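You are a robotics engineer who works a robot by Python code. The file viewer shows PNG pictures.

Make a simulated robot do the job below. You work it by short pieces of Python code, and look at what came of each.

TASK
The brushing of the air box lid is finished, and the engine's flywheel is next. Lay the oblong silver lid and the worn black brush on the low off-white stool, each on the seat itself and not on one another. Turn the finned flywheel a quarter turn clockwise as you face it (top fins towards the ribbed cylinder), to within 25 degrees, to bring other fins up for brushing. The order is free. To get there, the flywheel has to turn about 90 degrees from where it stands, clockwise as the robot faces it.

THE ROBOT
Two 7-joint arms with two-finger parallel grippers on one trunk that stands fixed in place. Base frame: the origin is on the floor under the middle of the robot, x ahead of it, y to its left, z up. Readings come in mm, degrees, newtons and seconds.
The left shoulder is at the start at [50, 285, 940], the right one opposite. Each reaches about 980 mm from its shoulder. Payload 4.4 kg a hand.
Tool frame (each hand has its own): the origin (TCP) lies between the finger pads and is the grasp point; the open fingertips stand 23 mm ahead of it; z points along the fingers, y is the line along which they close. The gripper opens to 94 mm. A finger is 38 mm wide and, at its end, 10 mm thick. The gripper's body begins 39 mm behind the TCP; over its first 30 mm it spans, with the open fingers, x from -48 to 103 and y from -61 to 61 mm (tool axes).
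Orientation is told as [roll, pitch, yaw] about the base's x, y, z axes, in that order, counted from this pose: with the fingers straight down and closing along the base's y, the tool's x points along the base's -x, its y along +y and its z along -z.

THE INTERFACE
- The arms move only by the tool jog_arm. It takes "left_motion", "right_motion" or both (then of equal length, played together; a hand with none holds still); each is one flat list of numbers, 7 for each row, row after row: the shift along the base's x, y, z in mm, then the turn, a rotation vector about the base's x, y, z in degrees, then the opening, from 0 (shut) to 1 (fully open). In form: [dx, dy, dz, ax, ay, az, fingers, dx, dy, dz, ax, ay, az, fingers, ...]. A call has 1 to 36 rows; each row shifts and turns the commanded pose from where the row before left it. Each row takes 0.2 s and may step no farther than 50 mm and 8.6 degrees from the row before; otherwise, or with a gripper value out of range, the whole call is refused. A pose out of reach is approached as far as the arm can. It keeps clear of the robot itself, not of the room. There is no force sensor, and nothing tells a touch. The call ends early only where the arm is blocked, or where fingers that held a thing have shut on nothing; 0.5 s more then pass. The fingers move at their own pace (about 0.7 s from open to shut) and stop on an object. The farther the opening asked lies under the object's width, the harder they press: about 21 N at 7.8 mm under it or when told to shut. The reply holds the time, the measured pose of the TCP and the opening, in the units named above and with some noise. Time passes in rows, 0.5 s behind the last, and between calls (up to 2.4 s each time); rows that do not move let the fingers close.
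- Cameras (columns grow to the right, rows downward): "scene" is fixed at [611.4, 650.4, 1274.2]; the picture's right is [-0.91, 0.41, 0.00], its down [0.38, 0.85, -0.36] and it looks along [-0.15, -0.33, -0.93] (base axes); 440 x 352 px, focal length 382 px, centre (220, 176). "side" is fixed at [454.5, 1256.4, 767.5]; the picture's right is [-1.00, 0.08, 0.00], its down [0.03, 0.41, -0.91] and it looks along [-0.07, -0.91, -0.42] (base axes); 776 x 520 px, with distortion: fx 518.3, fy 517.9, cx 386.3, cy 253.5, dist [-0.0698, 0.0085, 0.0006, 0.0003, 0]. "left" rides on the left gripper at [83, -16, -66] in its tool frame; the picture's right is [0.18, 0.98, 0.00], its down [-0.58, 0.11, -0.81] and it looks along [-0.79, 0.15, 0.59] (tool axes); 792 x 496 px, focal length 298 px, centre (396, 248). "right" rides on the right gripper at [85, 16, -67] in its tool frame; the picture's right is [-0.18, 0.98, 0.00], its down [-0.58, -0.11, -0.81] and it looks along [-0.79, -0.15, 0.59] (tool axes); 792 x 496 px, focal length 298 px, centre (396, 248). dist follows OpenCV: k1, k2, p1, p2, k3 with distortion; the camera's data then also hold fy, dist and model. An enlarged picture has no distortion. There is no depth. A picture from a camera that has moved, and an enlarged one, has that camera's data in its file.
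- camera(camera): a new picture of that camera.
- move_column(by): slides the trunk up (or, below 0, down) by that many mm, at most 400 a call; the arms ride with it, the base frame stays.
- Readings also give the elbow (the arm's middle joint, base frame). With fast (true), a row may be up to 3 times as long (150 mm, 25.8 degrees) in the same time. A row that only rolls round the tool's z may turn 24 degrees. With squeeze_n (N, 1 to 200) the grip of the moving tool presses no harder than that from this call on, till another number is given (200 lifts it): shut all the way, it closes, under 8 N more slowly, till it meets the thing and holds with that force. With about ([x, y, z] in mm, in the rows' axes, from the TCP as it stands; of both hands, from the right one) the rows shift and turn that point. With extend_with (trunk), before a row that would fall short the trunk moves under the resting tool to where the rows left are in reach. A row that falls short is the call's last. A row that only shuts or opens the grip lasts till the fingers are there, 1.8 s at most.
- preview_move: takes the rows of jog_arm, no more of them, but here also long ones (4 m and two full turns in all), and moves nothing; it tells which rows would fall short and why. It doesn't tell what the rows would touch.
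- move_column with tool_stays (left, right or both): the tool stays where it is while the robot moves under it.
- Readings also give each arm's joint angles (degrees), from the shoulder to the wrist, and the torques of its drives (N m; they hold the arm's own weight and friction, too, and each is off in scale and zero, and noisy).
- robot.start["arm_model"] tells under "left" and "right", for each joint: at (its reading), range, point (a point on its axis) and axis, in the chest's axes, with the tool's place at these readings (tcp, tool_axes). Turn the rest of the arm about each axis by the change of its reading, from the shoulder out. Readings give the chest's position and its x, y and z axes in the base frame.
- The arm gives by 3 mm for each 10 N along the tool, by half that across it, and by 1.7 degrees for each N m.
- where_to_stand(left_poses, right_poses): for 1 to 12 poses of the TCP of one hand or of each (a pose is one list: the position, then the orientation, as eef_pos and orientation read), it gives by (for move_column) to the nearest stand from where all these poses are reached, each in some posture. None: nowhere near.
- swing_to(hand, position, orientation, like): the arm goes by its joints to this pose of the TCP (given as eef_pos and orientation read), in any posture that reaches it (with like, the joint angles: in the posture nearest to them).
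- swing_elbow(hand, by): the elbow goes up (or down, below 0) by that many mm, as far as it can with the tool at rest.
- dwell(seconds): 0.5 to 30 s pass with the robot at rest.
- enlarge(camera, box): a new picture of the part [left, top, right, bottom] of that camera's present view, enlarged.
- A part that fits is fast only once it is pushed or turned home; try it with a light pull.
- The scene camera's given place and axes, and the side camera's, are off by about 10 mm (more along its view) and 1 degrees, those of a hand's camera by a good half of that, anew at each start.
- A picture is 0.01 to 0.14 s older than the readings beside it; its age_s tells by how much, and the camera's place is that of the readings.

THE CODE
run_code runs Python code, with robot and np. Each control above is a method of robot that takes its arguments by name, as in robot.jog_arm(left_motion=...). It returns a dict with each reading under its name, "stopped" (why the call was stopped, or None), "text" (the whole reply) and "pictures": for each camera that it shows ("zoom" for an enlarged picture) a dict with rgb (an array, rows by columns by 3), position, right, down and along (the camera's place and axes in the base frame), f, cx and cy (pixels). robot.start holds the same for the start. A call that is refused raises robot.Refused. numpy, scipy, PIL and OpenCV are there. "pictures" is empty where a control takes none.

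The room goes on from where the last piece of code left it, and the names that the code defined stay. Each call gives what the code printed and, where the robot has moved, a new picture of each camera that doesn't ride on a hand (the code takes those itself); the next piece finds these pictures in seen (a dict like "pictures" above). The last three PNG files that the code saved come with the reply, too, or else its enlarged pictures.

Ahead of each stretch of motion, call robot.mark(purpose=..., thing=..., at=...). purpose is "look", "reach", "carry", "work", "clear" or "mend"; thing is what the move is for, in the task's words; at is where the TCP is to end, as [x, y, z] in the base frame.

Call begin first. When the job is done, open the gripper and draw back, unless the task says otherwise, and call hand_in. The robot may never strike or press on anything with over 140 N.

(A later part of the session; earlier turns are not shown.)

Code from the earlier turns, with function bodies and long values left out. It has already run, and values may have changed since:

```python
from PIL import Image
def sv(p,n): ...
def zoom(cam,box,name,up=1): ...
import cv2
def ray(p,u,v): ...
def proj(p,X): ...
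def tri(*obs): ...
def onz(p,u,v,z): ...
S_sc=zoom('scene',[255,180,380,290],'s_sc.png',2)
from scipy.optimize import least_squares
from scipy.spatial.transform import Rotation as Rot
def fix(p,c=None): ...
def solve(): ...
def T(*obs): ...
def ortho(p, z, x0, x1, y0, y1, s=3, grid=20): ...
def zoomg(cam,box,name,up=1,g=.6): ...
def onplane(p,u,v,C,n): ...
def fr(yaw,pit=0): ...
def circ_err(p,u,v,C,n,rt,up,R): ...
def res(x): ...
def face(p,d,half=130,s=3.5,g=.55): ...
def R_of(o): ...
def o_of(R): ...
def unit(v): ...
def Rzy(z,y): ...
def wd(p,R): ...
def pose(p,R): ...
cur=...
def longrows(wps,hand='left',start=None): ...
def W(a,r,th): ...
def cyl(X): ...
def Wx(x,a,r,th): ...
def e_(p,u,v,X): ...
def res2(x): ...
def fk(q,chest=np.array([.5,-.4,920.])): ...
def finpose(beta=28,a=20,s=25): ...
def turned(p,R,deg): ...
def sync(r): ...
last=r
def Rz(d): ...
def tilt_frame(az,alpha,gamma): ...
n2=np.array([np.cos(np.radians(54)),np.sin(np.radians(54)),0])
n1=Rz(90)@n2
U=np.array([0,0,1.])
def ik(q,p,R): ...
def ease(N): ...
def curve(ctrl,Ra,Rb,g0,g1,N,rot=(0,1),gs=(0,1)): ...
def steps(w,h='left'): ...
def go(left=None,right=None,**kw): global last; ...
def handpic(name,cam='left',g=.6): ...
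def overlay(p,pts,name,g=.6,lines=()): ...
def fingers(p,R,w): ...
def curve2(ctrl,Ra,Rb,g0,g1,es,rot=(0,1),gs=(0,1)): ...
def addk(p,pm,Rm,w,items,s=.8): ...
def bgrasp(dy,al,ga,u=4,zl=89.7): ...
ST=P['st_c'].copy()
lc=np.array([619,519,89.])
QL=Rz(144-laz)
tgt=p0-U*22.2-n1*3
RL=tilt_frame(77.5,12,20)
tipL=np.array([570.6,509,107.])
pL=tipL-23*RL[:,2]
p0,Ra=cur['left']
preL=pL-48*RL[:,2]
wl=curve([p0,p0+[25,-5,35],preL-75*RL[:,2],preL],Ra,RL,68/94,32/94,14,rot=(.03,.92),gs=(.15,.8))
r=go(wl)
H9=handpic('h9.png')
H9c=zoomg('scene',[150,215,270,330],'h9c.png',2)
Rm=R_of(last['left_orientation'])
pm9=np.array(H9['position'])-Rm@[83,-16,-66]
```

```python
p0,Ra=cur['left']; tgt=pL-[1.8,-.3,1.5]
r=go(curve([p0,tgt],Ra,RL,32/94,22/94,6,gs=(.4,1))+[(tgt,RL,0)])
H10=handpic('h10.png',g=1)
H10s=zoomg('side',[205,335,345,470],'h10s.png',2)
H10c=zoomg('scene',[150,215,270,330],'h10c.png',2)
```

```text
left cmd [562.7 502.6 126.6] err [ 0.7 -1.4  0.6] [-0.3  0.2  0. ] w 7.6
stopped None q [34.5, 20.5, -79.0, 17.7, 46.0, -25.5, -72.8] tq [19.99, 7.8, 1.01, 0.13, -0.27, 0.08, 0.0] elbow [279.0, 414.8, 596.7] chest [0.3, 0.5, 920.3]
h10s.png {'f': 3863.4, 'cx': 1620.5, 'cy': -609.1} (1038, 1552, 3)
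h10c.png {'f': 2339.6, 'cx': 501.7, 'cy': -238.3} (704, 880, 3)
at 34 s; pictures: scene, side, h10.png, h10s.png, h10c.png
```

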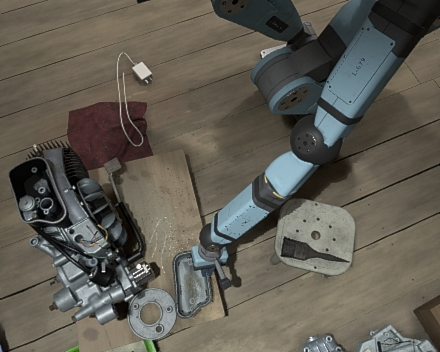

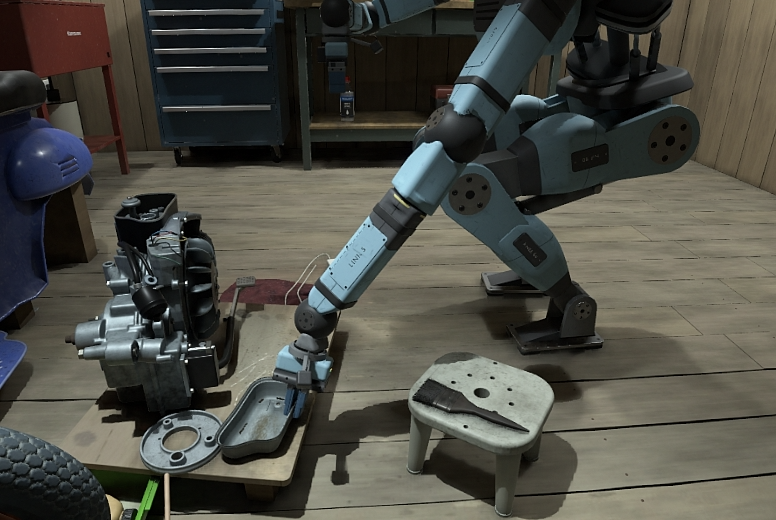

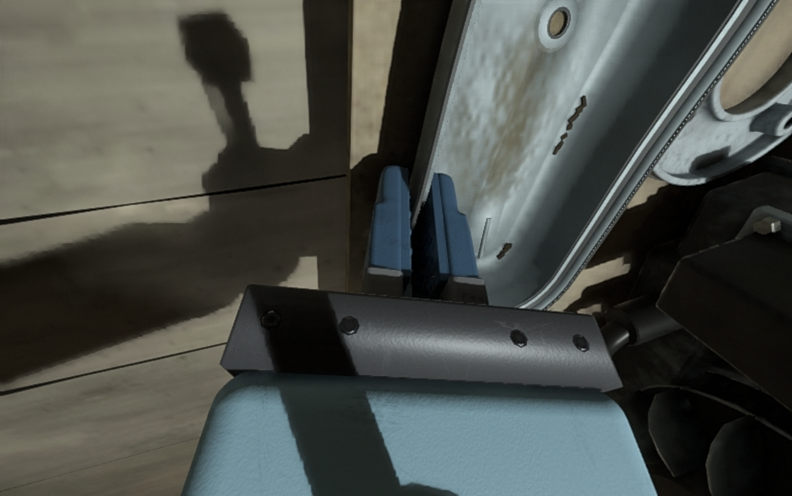

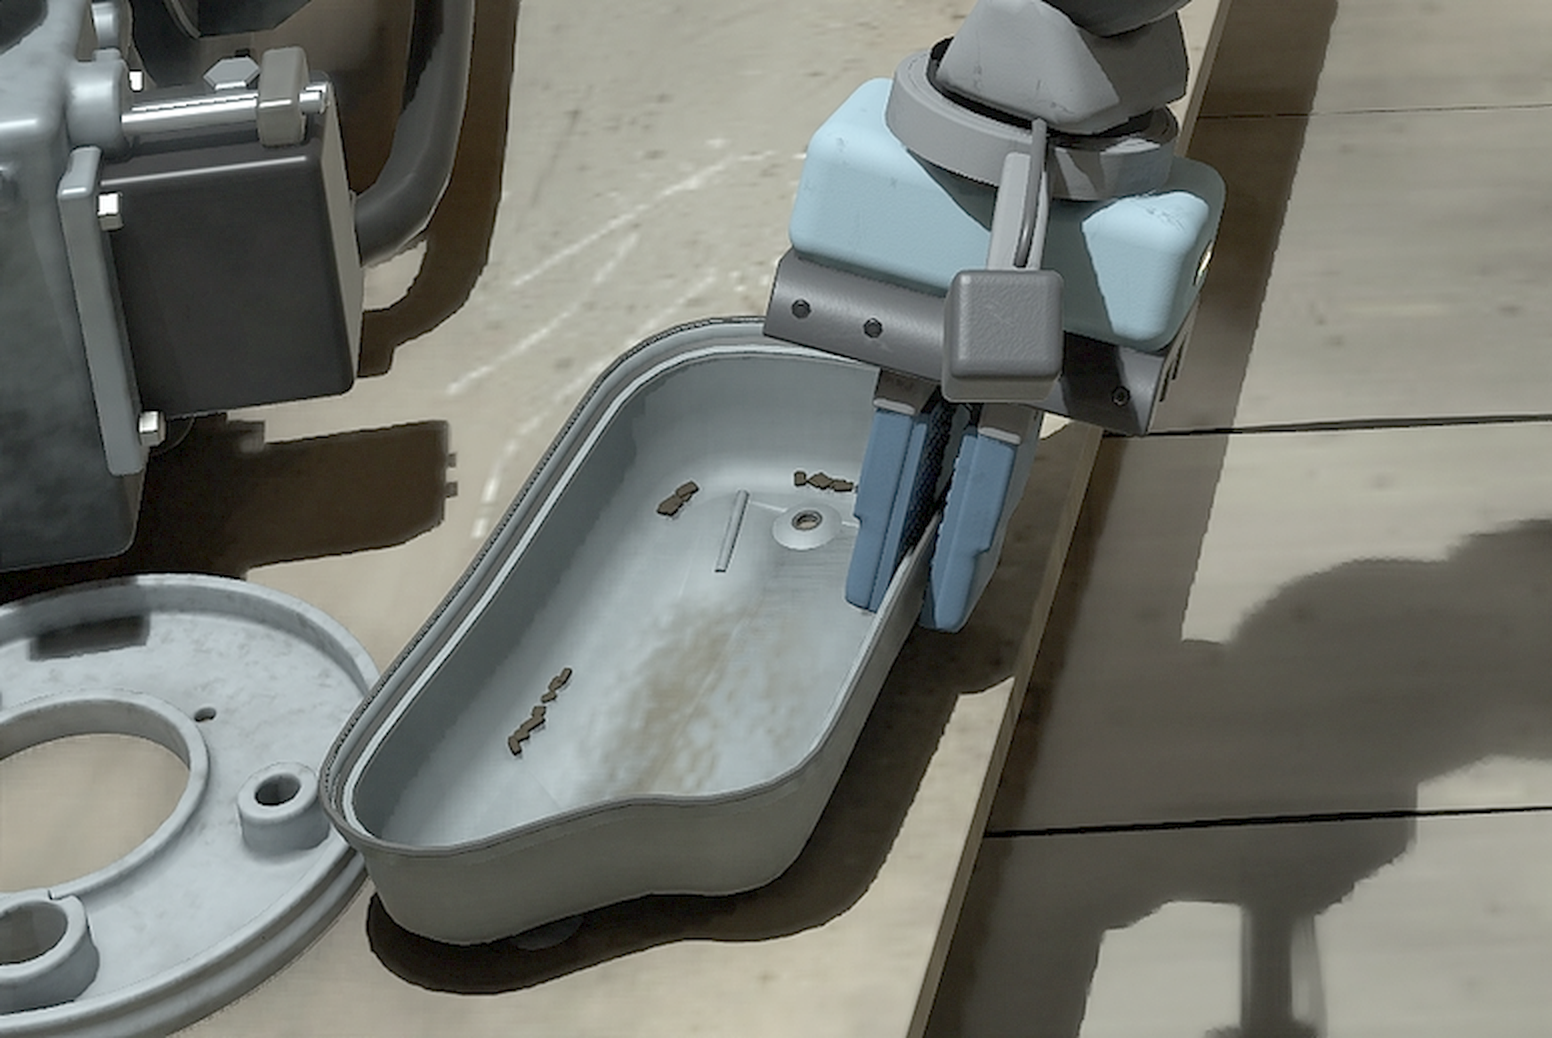

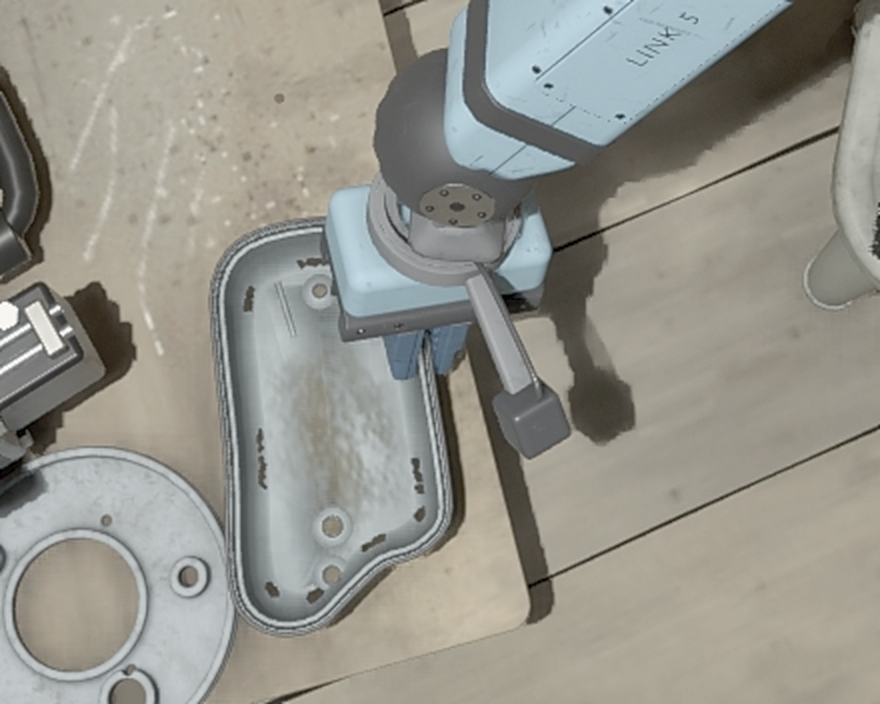

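```python
p0,Ra=cur['left']; pickL=p0.copy()
tL=ST-n2*40-n1*1; lc2=lc+[-2,0,0]
pL2=tL+QL@(pickL+[1,-1,0]-lc2); pL2[2]=pickL[2]+79.5; RL2=QL@RL
robot.mark(purpose='carry',thing='oblong silver lid',at=[float(v) for v in pL2])
r=go(curve([p0,p0+[-3,0,30],p0+[-12,0,70]],Ra,Ra,0,0,6))
H11=handpic('h11.png',g=1)
H11s=zoomg('side',[205,305,345,460],'h11s.png',2)
H11c=zoomg('scene',[150,215,270,335],'h11c.png',2)
```

```text
left cmd [550.7 502.6 196.6] err [1.4 0.  1.4] [-0.5  0.6  0.1] w 7.5
stopped None q [35.6, 38.4, -82.8, 52.2, 35.2, -39.6, -54.3] tq [20.29, 11.59, 5.29, 1.77, -0.39, -0.02, -0.05] elbow [253.1, 529.0, 643.1] chest [-1.1, -0.7, 920.4]
h11s.png {'f': 3383.8, 'cx': 1515.1, 'cy': -336.3} (1038, 1552, 3)
h11c.png {'f': 2242.2, 'cx': 499.1, 'cy': -228.3} (704, 880, 3)
at 36 s; pictures: scene, side, h11.png, h11s.png, h11c.png
```

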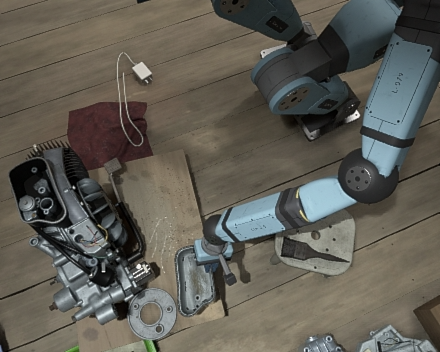

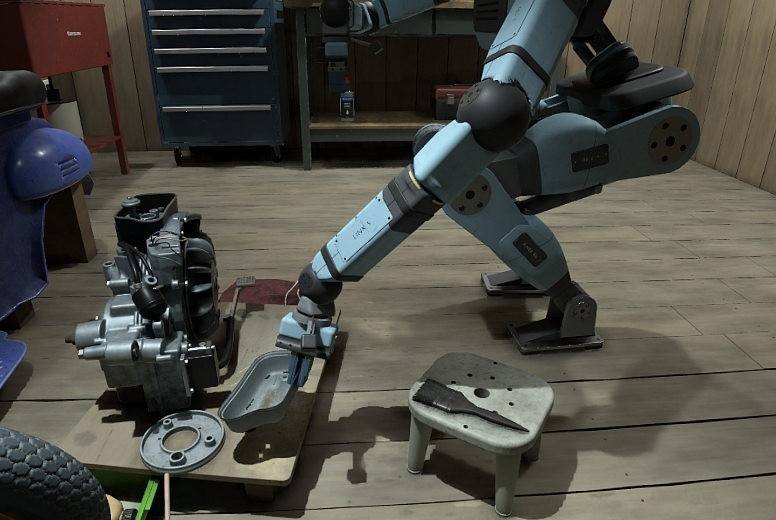

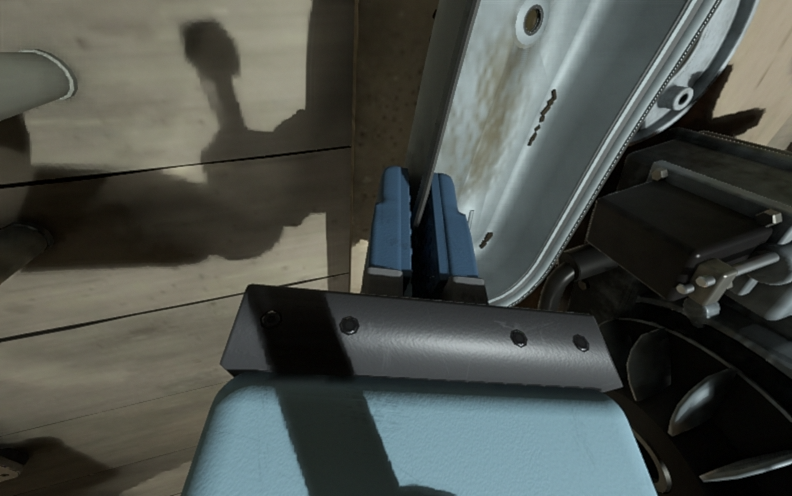

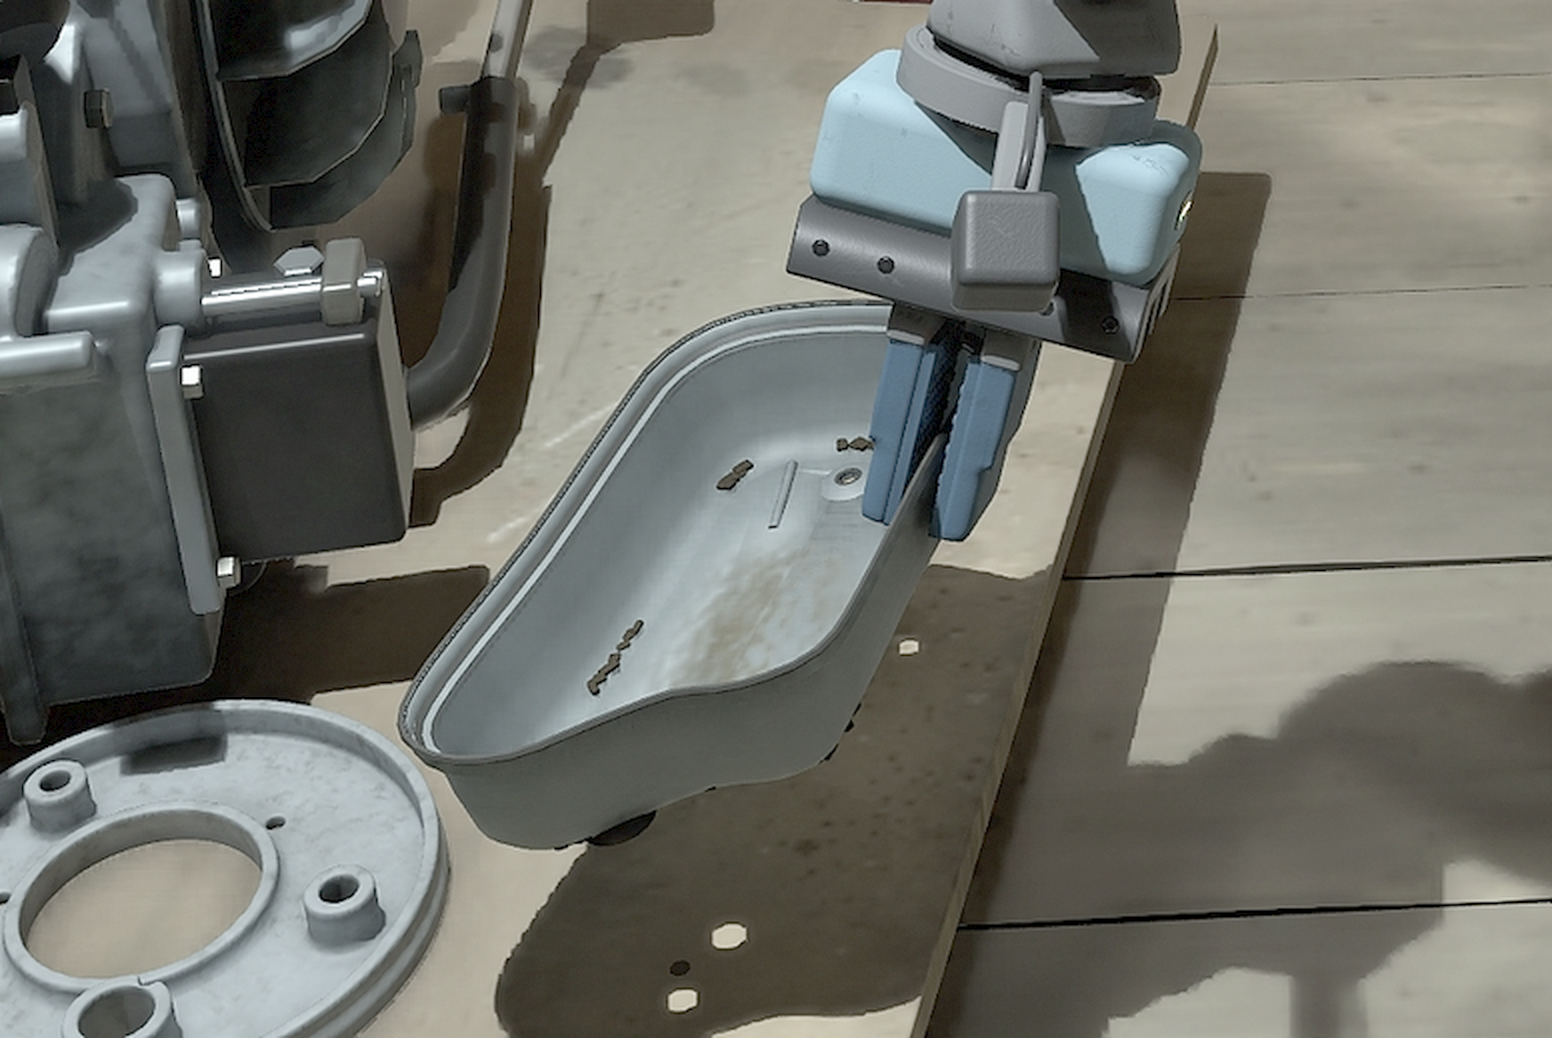

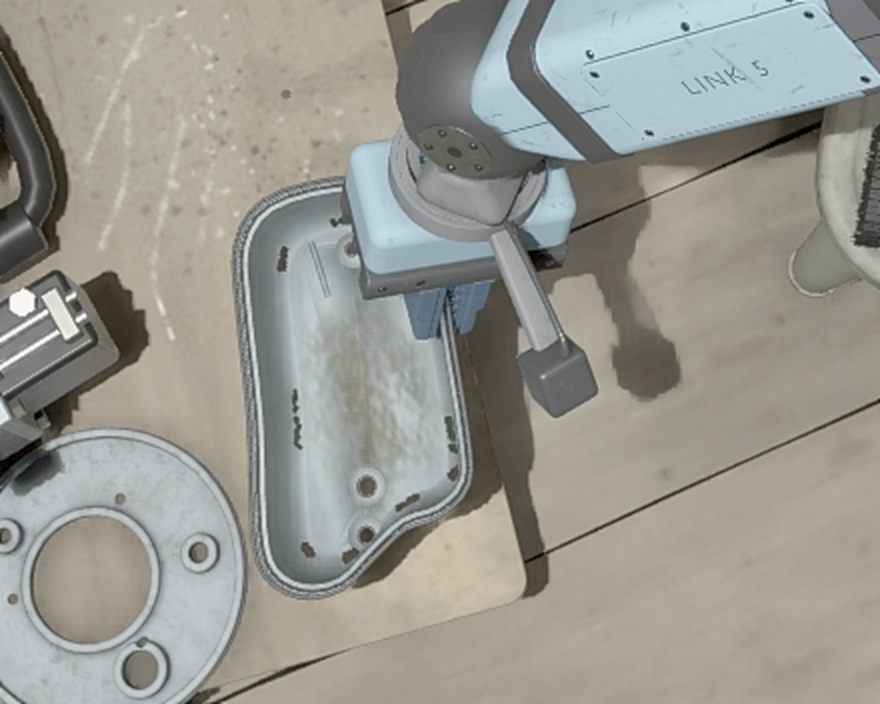

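```python
F0={'h1':[(H10s,807,520),(H10c,319,291)],'re':[(H10s,721,570),(H10c,294,335),(H10,488,219)],'rs':[(H10s,743,492),(H10c,280,284)],
'fa':[(H10s,678,498),(H10c,249,298),(H10,505,250)],'ce':[(H10s,516,752),(H10c,263,487),(H10,583,98)],'cs':[(H10s,567,671),(H10c,260,431),(H10,555,153)],'h2':[(H10c,333,526),(H10,559,21)]}
F1={'h1':[(H11s,848,476)],'re':[(H11s,774,526),(H11c,328,296),(H11,470,211)],'rs':[(H11s,792,463),(H11c,313,243)],
'fa':[(H11s,735,475),(H11c,283,259),(H11,486,240)],'ce':[(H11s,594,692),(H11c,299,448),(H11,553,92)],'cs':[(H11s,638,623),(H11c,296,392),(H11,530,144)],'h2':[(H11c,367,485),(H11,533,18)]}
X0={k:T(*v)[0] for k,v in F0.items()}
for k,v in F0.items(): print(k,T(*v))
rim_px=[(214,290),(222,258),(243,234),(280,221),(325,218),(385,224),(412,240),(424,275),(436,360),(446,440),(454,510),(449,538),(430,555),(385,571),(360,592),(335,618),(310,632),(280,636),(250,626),(233,600),(228,540),(228,470),(221,380)]
rim0=np.array([onz(fix(H10c),u,v,130.5) for u,v in rim_px])
def lidfit(F,x0):
    def rs(x):
        Q=Rot.from_rotvec(np.radians(x[3:])).as_matrix(); r=[]
        for k,obs in F.items():
            for p,u,v in obs: r+=e_(p,u,v,x[:3]+Q@(X0[k]-lc2))
        return np.array(r)
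    s=least_squares(rs,x0); print(s.x.round(1),np.abs(s.fun).max().round(1)); return s.x[:3],Rot.from_rotvec(np.radians(s.x[3:])).as_matrix()
c1,Q1=lidfit(F1,np.r_[lc2+[-20,0,60],0,10,0])
overlay(H11s,[],'o1.png',lines=[(rim0-lc2)@Q1.T+c1]); overlay(H10s,[],'o2.png',lines=[rim0])
H12=handpic('h12.png',g=1)
```

```text
h1 (array([603. , 465.1,  92.3]), [0.2, 0.2])
re (array([622.7, 480.2,  89.3]), [0.8, 0.3, 1.0])
rs (array([620.1, 454.4,  93.4]), [0.2, 0.2])
fa (array([637. , 455. ,  91.5]), [1.0, 0.6, 1.5])
ce (array([662.8, 542. ,  91.1]), [0.7, 0.7, 0.9])
cs (array([654.7, 516.7,  91.9]), [0.7, 0.3, 0.8])
h2 (array([638.7, 572.8,  91.1]), [0.7, 0.7])
[598.7 520.7 153.    2.1   8.7  -0.1] 1.0
at 36 s; pictures: o1.png, o2.png, h12.png
```

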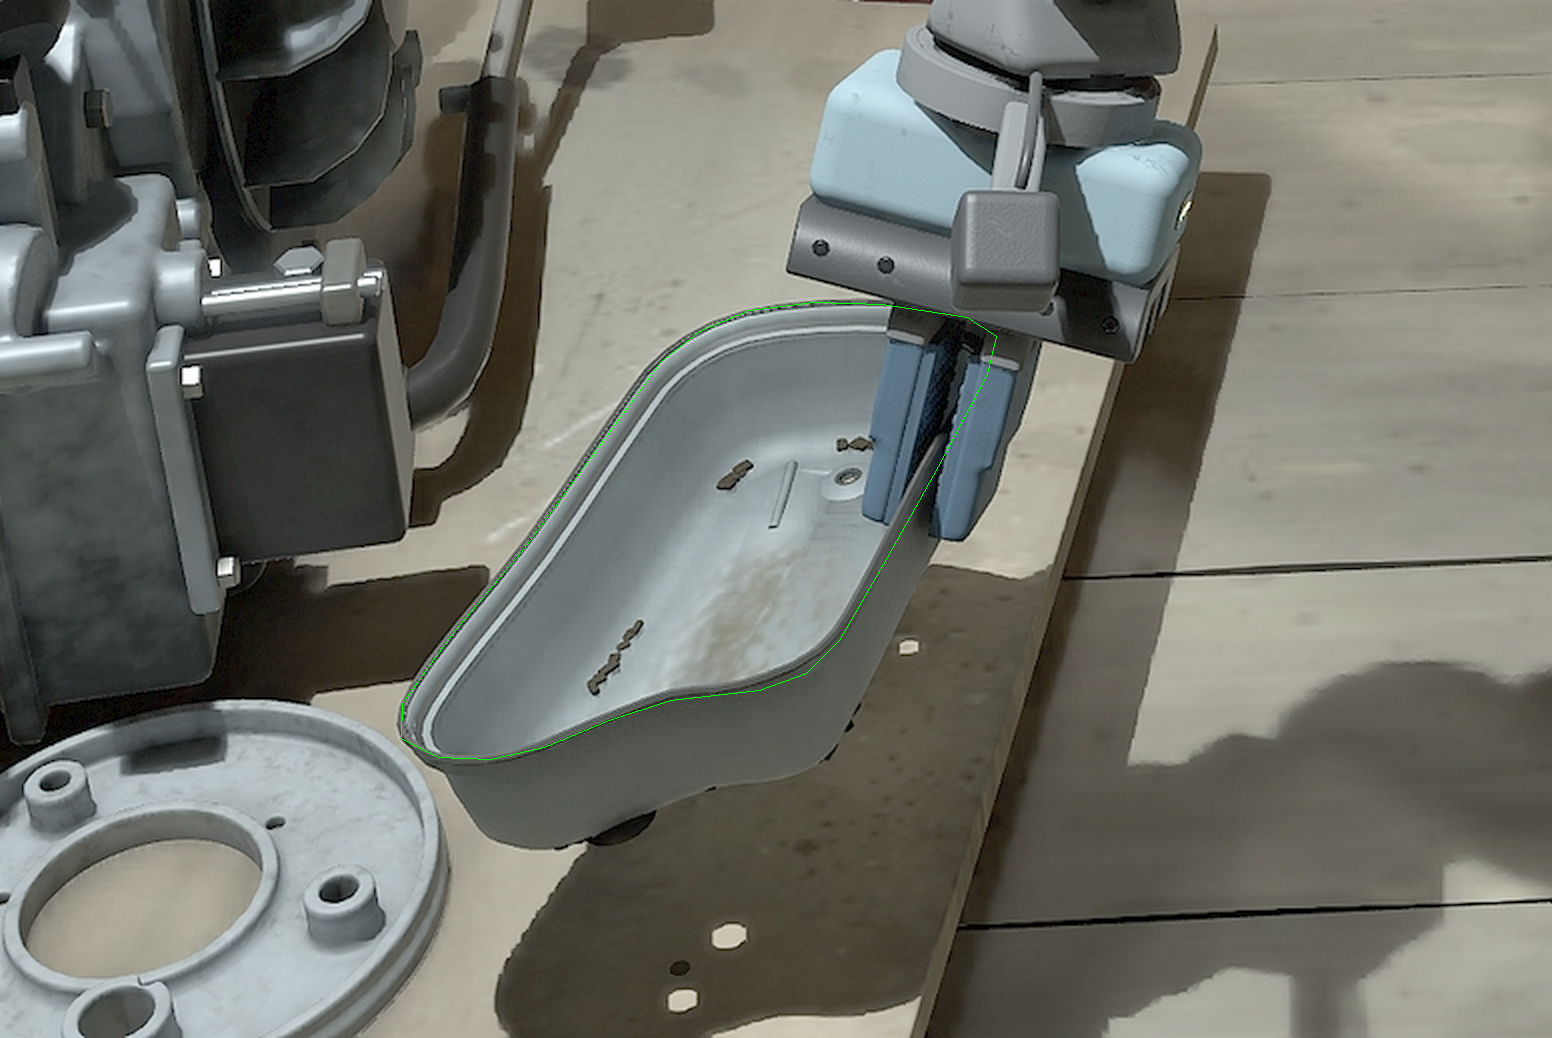

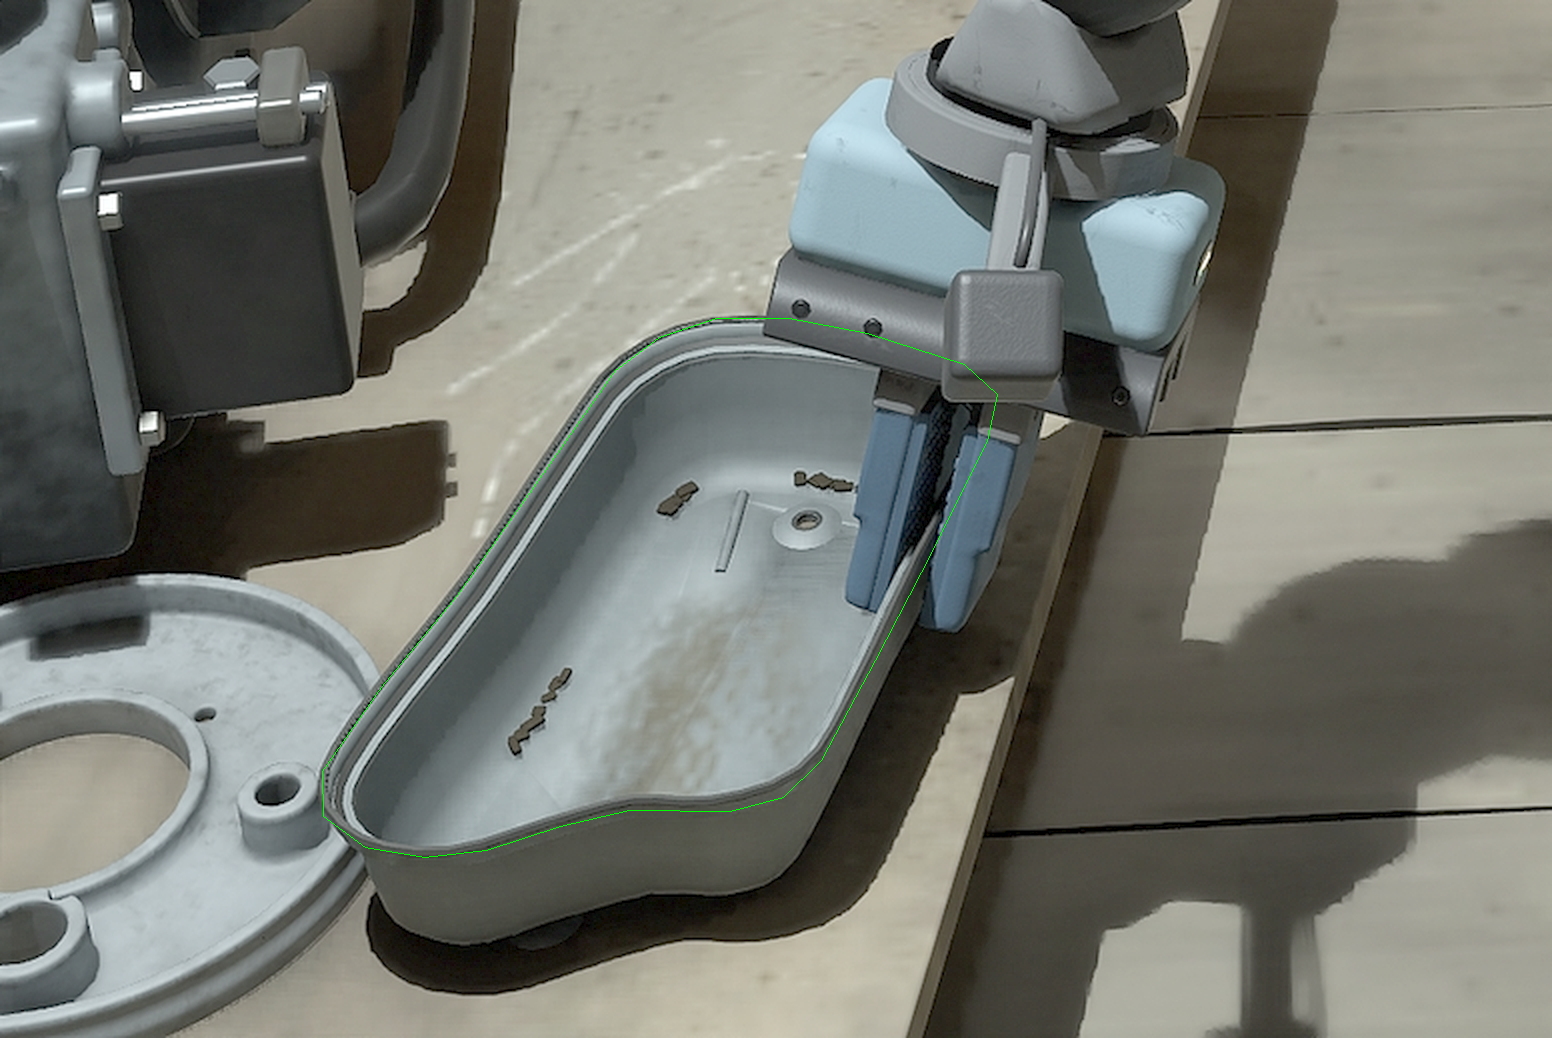

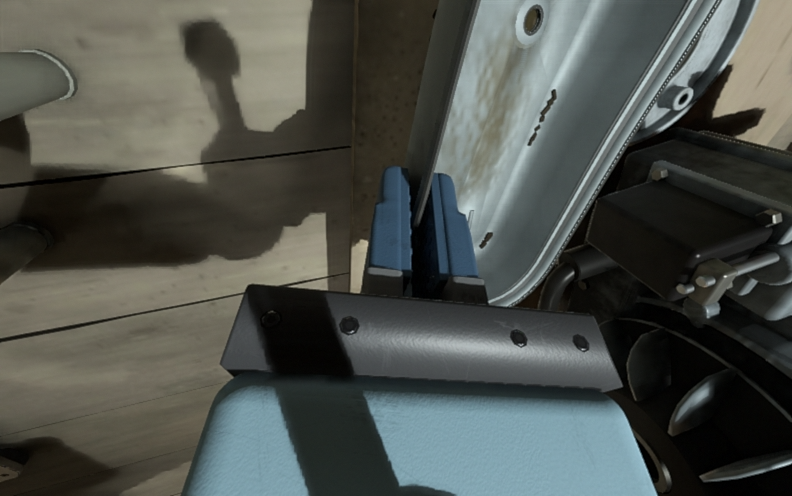

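```python
p0,Ra=cur['left']
rel=Ra.T@(c1-p0); Qrel=Ra.T@Q1
RL2=QL@Q1.T@Ra
cab=np.r_[tL[:2],168+22]
wc=curve([c1,c1+[-40,0,85],c1+[-180,-15,100],cab+[25,-12,70],cab],Ra,RL2,0,0,22,rot=(.02,.92))
wl=[(c-R@rel,R,0) for c,R,g in wc]; print(steps(wl))
base0=rim0.copy(); base0[:,2]=89
for c,R,g in wc[::2]:
    o=(base0-lc2)@(R@Qrel).T+c; print(c.round(),'xmin',o[:,0].min().round(),'xmax',o[:,0].max().round(),'low',o[:,2].min().round(),'n2max',((o-ST)@n2).max().round())
robot.mark(purpose='carry',thing='oblong silver lid',at=[float(v) for v in wl[-1][0]-U*22])
r=go(wl)
H13=handpic('h13.png',g=1)
H13s=zoomg('side',[395,310,565,460],'h13s.png',2)
H13c=zoomg('scene',[255,175,380,290],'h13c.png',2)
```

```text
(22, np.float64(22.0), np.float64(5.0))
[597. 521. 157.] xmin 532.0 xmax 672.0 low 148.0 n2max 301.0
[578. 520. 182.] xmin 516.0 xmax 649.0 low 174.0 n2max 289.0
[541. 518. 208.] xmin 484.0 xmax 604.0 low 201.0 n2max 265.0
[498. 515. 224.] xmin 444.0 xmax 550.0 low 218.0 n2max 236.0
[454. 513. 235.] xmin 391.0 xmax 514.0 low 229.0 n2max 203.0
[409. 511. 240.] xmin 338.0 xmax 477.0 low 236.0 n2max 167.0
[364. 510. 242.] xmin 286.0 xmax 439.0 low 239.0 n2max 129.0
[319. 509. 240.] xmin 236.0 xmax 399.0 low 238.0 n2max 93.0
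[274. 509. 233.] xmin 188.0 xmax 357.0 low 232.0 n2max 57.0
[232. 512. 217.] xmin 146.0 xmax 317.0 low 217.0 n2max 27.0
[210. 516. 194.] xmin 124.0 xmax 296.0 low 194.0 n2max 17.0
left cmd [203.9 460.  226.6] err [-1.2 -1.8  1.3] [-0.3 -0.3 -0. ] w 7.5
stopped None q [4.5, 54.6, -72.9, 94.9, 16.9, -72.6, 34.9] tq [5.16, 15.18, 2.88, 6.43, -0.18, -0.9, -0.01] elbow [76.3, 617.9, 663.2] chest [-1.2, -0.7, 920.9]
h13s.png {'f': 3497.6, 'cx': 132.7, 'cy': -381.5} (1038, 1552, 3)
h13c.png {'f': 2339.6, 'cx': -156.3, 'cy': 6.7} (704, 880, 3)
at 40 s; pictures: scene, side, h13.png, h13s.png, h13c.png
```

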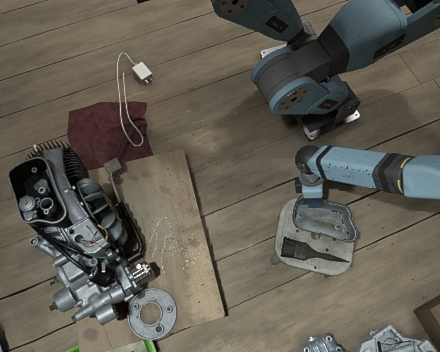

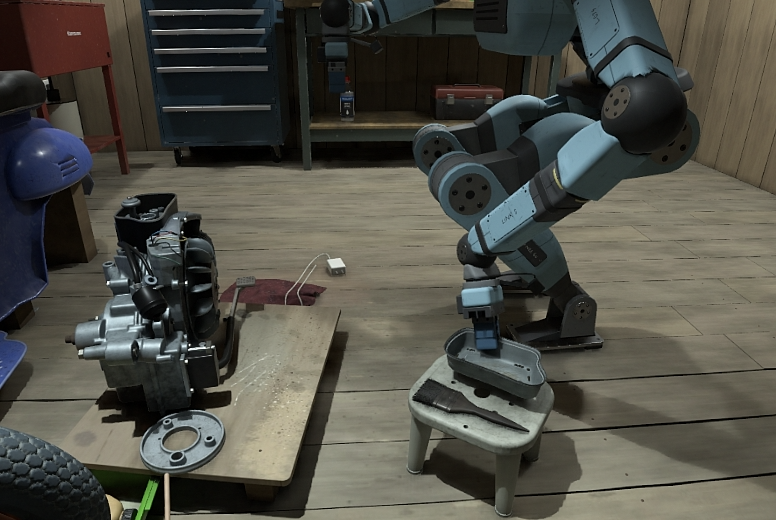

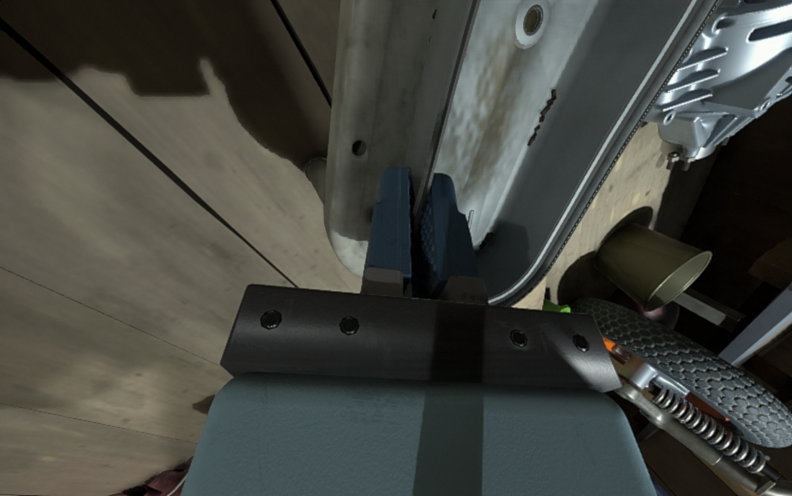

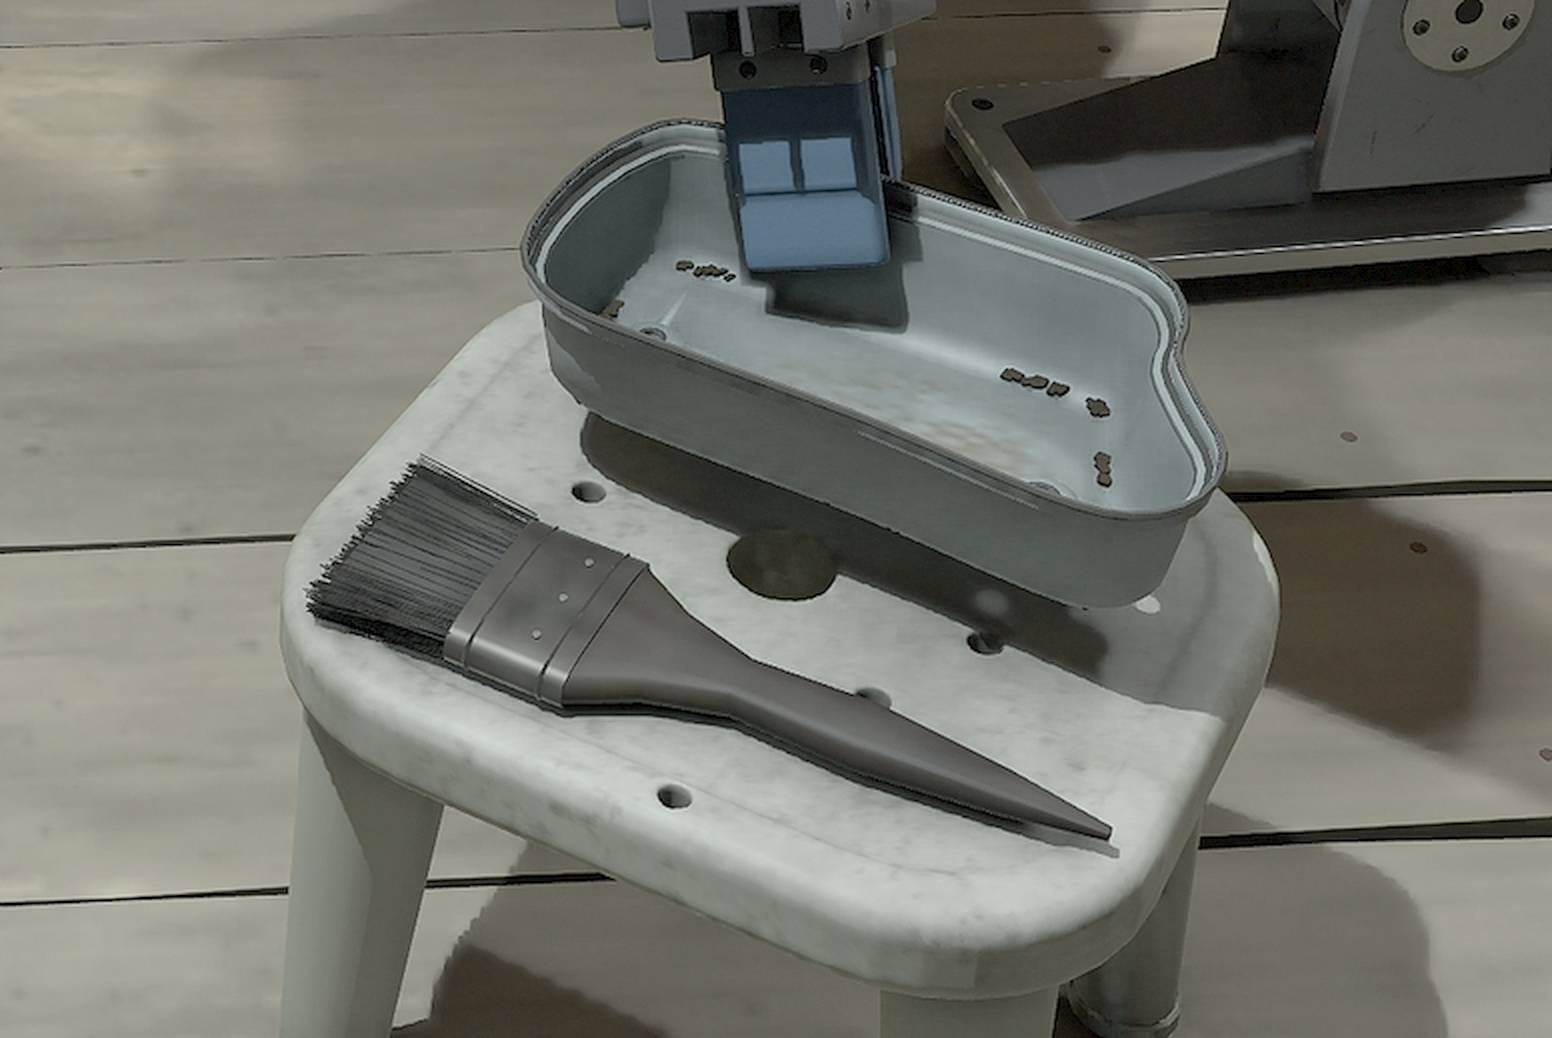

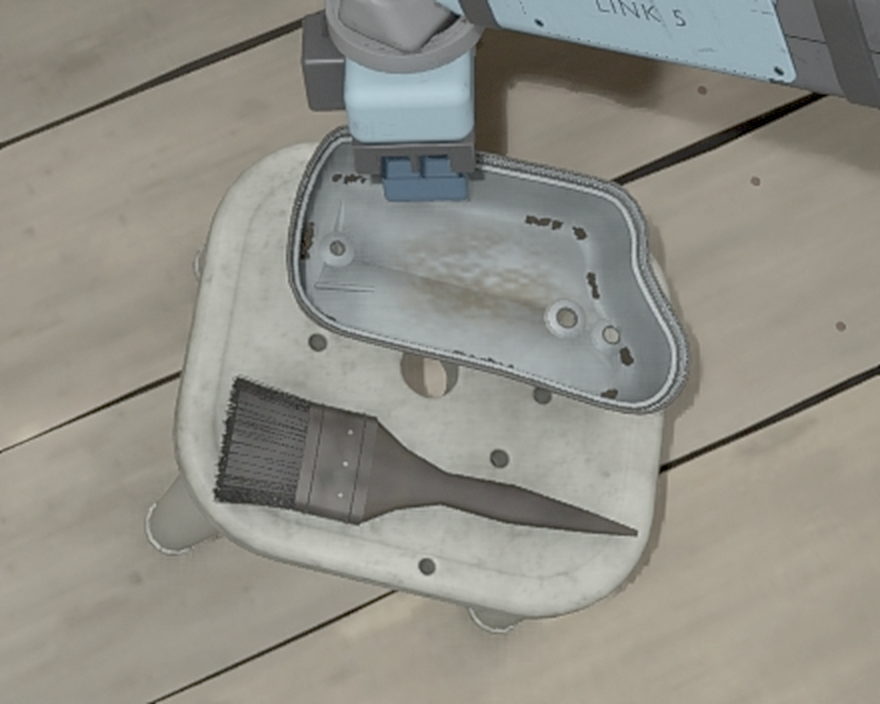

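```python
F2={'h1':[(H13s,653,335),(H13c,338,248)],'re':[(H13c,373,290),(H13,470,211)],'rs':[(H13c,316,285)],
'fa':[(H13,486,240)],'ce':[(H13,553,92)],'cs':[(H13,530,144)],'h2':[(H13c,567,317),(H13,533,18),(H13s,1045,490)]}
c2,Q2=lidfit(F2,np.r_[cab,0,0,68]); print(cab,np.degrees(Rot.from_matrix(Q2@QL.T).as_rotvec()))
lo=(rim0-lc2)@Q2.T+c2
im=ortho(H13c,171,70,400,390,710,2.5); im2=ortho(S_sc,169,70,400,390,710,2.5)
for i in (im,im2): cv2.polylines(i,[np.round(np.c_[(710-lo[:,1])*2.5,(400-lo[:,0])*2.5]).astype(np.int32)],True,(255,0,0),2)
Image.fromarray(np.hstack([im,im2])).save('o1.png'); overlay(H13s,[],'o2.png',lines=[lo])
```

```text
[208.1 515.1 190.2  -0.    1.5  68.3] 1.3
[208.56759747 516.39228868 190.        ] [-0.82142555  1.20602345  0.3141989 ]
at 40 s; pictures: o1.png, o2.png
```

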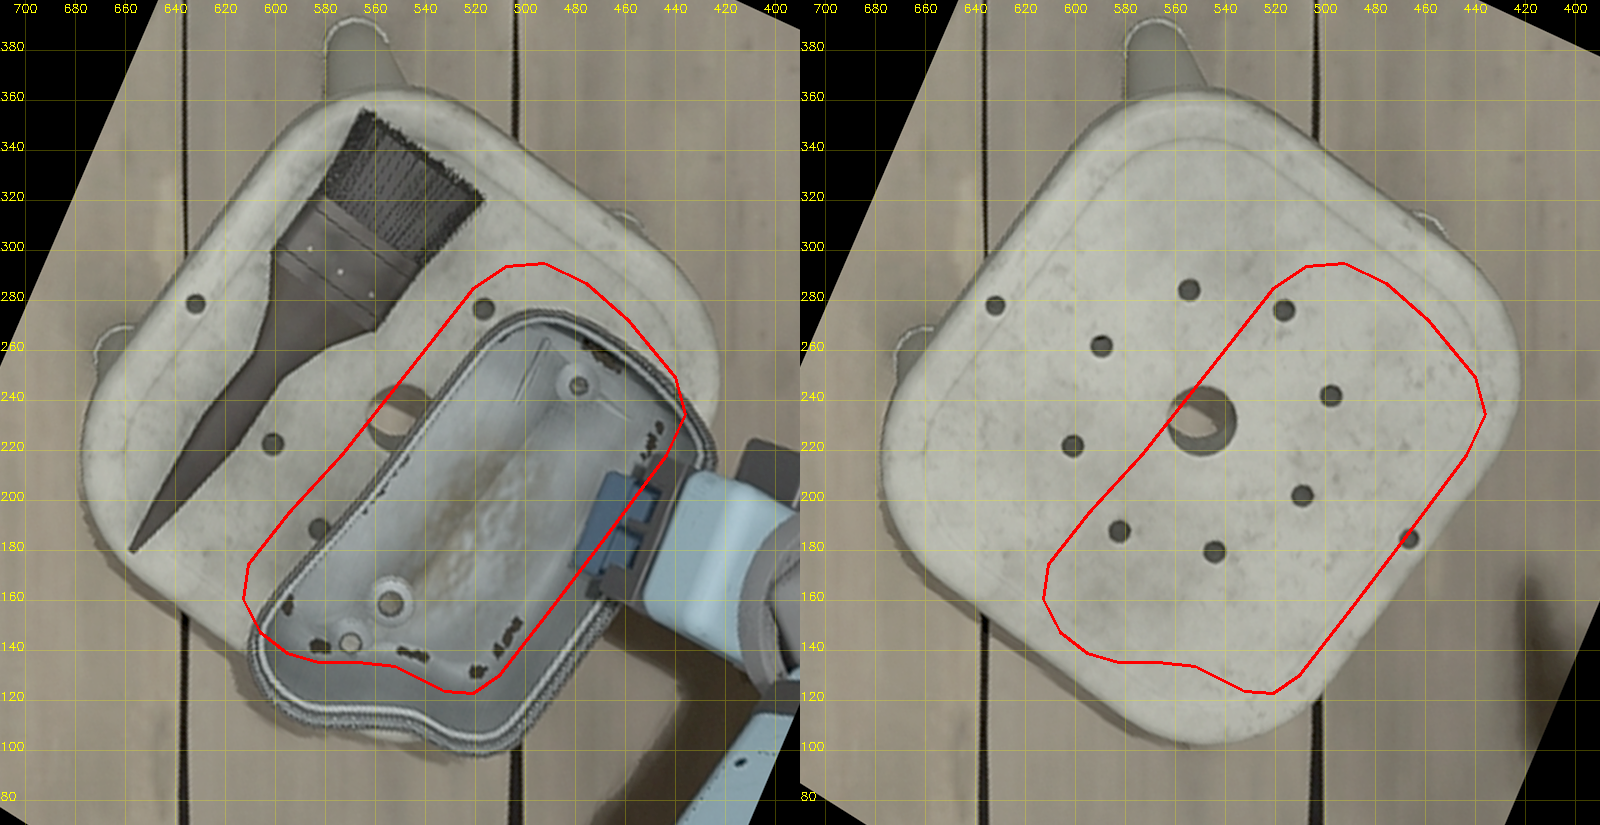

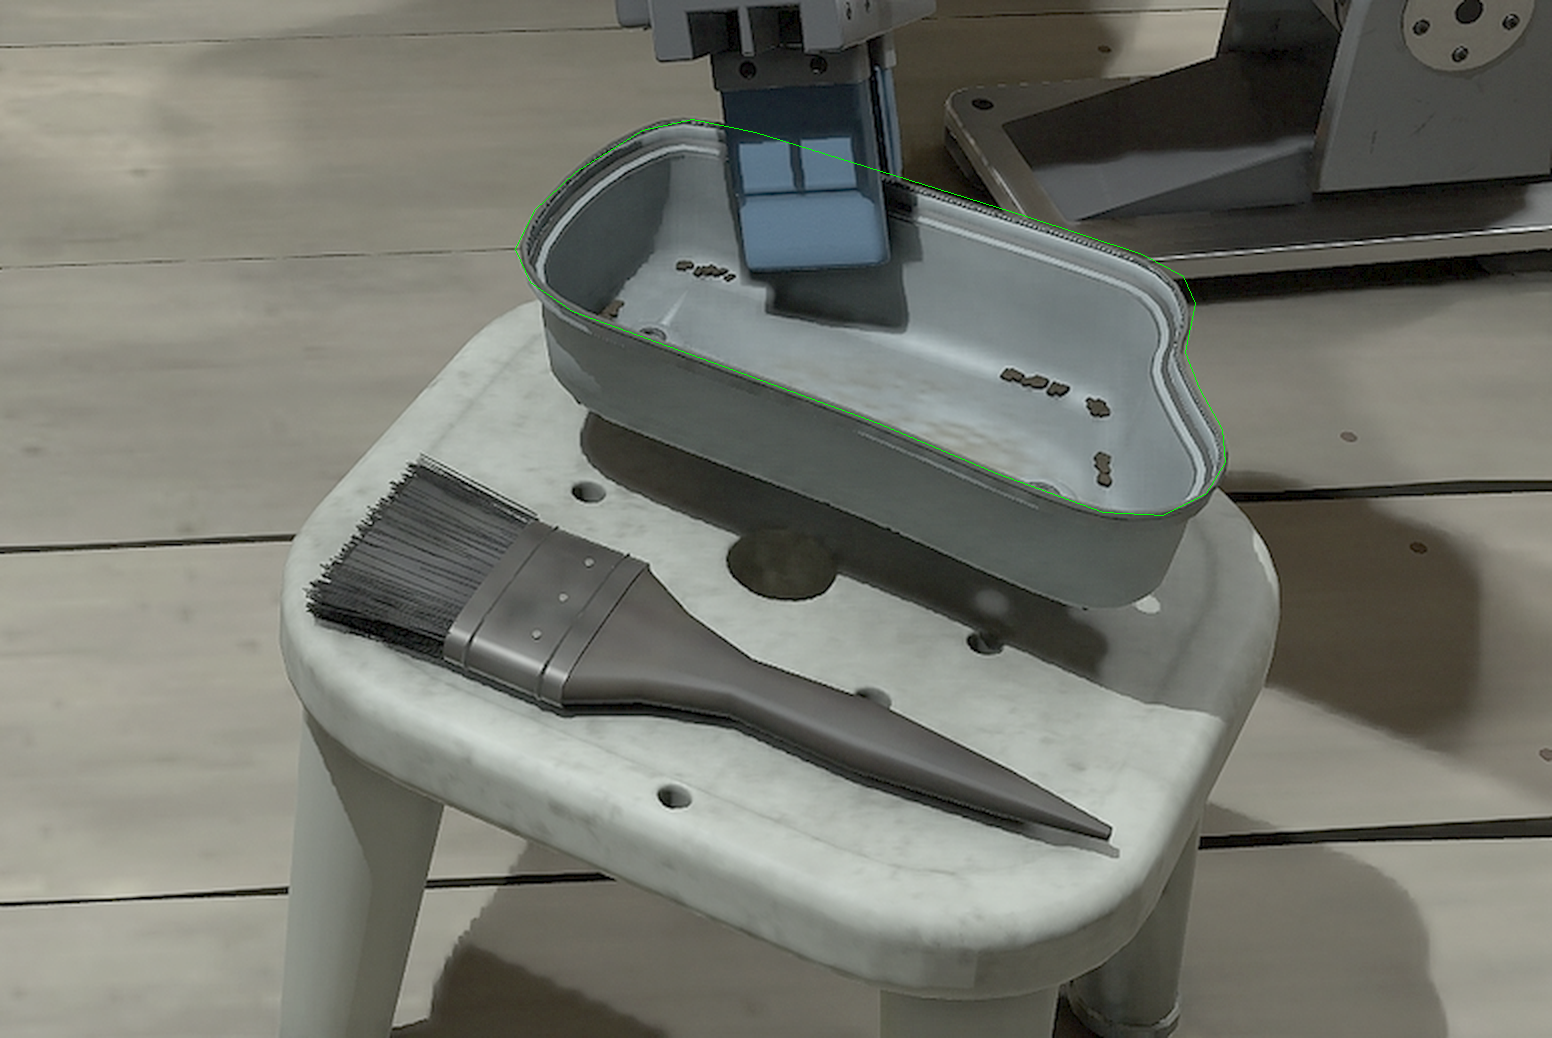

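```python
p0,Ra=cur['left']; tgt=p0-U*22.3+n2*1.5-n1*2
robot.mark(purpose='carry',thing='oblong silver lid',at=[float(v) for v in tgt])
r=go(curve([p0,tgt+U*10,tgt],Ra,Ra,0,0,5))
H14=handpic('h14.png',g=.8)
H14s=zoomg('side',[395,310,565,460],'h14s.png',2)
```

```text
left cmd [206.4 460.1 204.3] err [ 0.8 -0.2  2.7] [ 0.1 -0.2 -0.1] w 7.5
stopped None q [4.7, 52.2, -72.9, 90.6, 16.5, -71.1, 34.1] tq [4.82, 13.34, 2.4, 4.98, -0.22, -0.32, 0.0] elbow [78.4, 602.2, 651.6] chest [0.1, 0.1, 921.0]
h14s.png {'f': 3497.6, 'cx': 132.7, 'cy': -381.5} (1038, 1552, 3)
at 42 s; pictures: scene, side, h14.png, h14s.png
```

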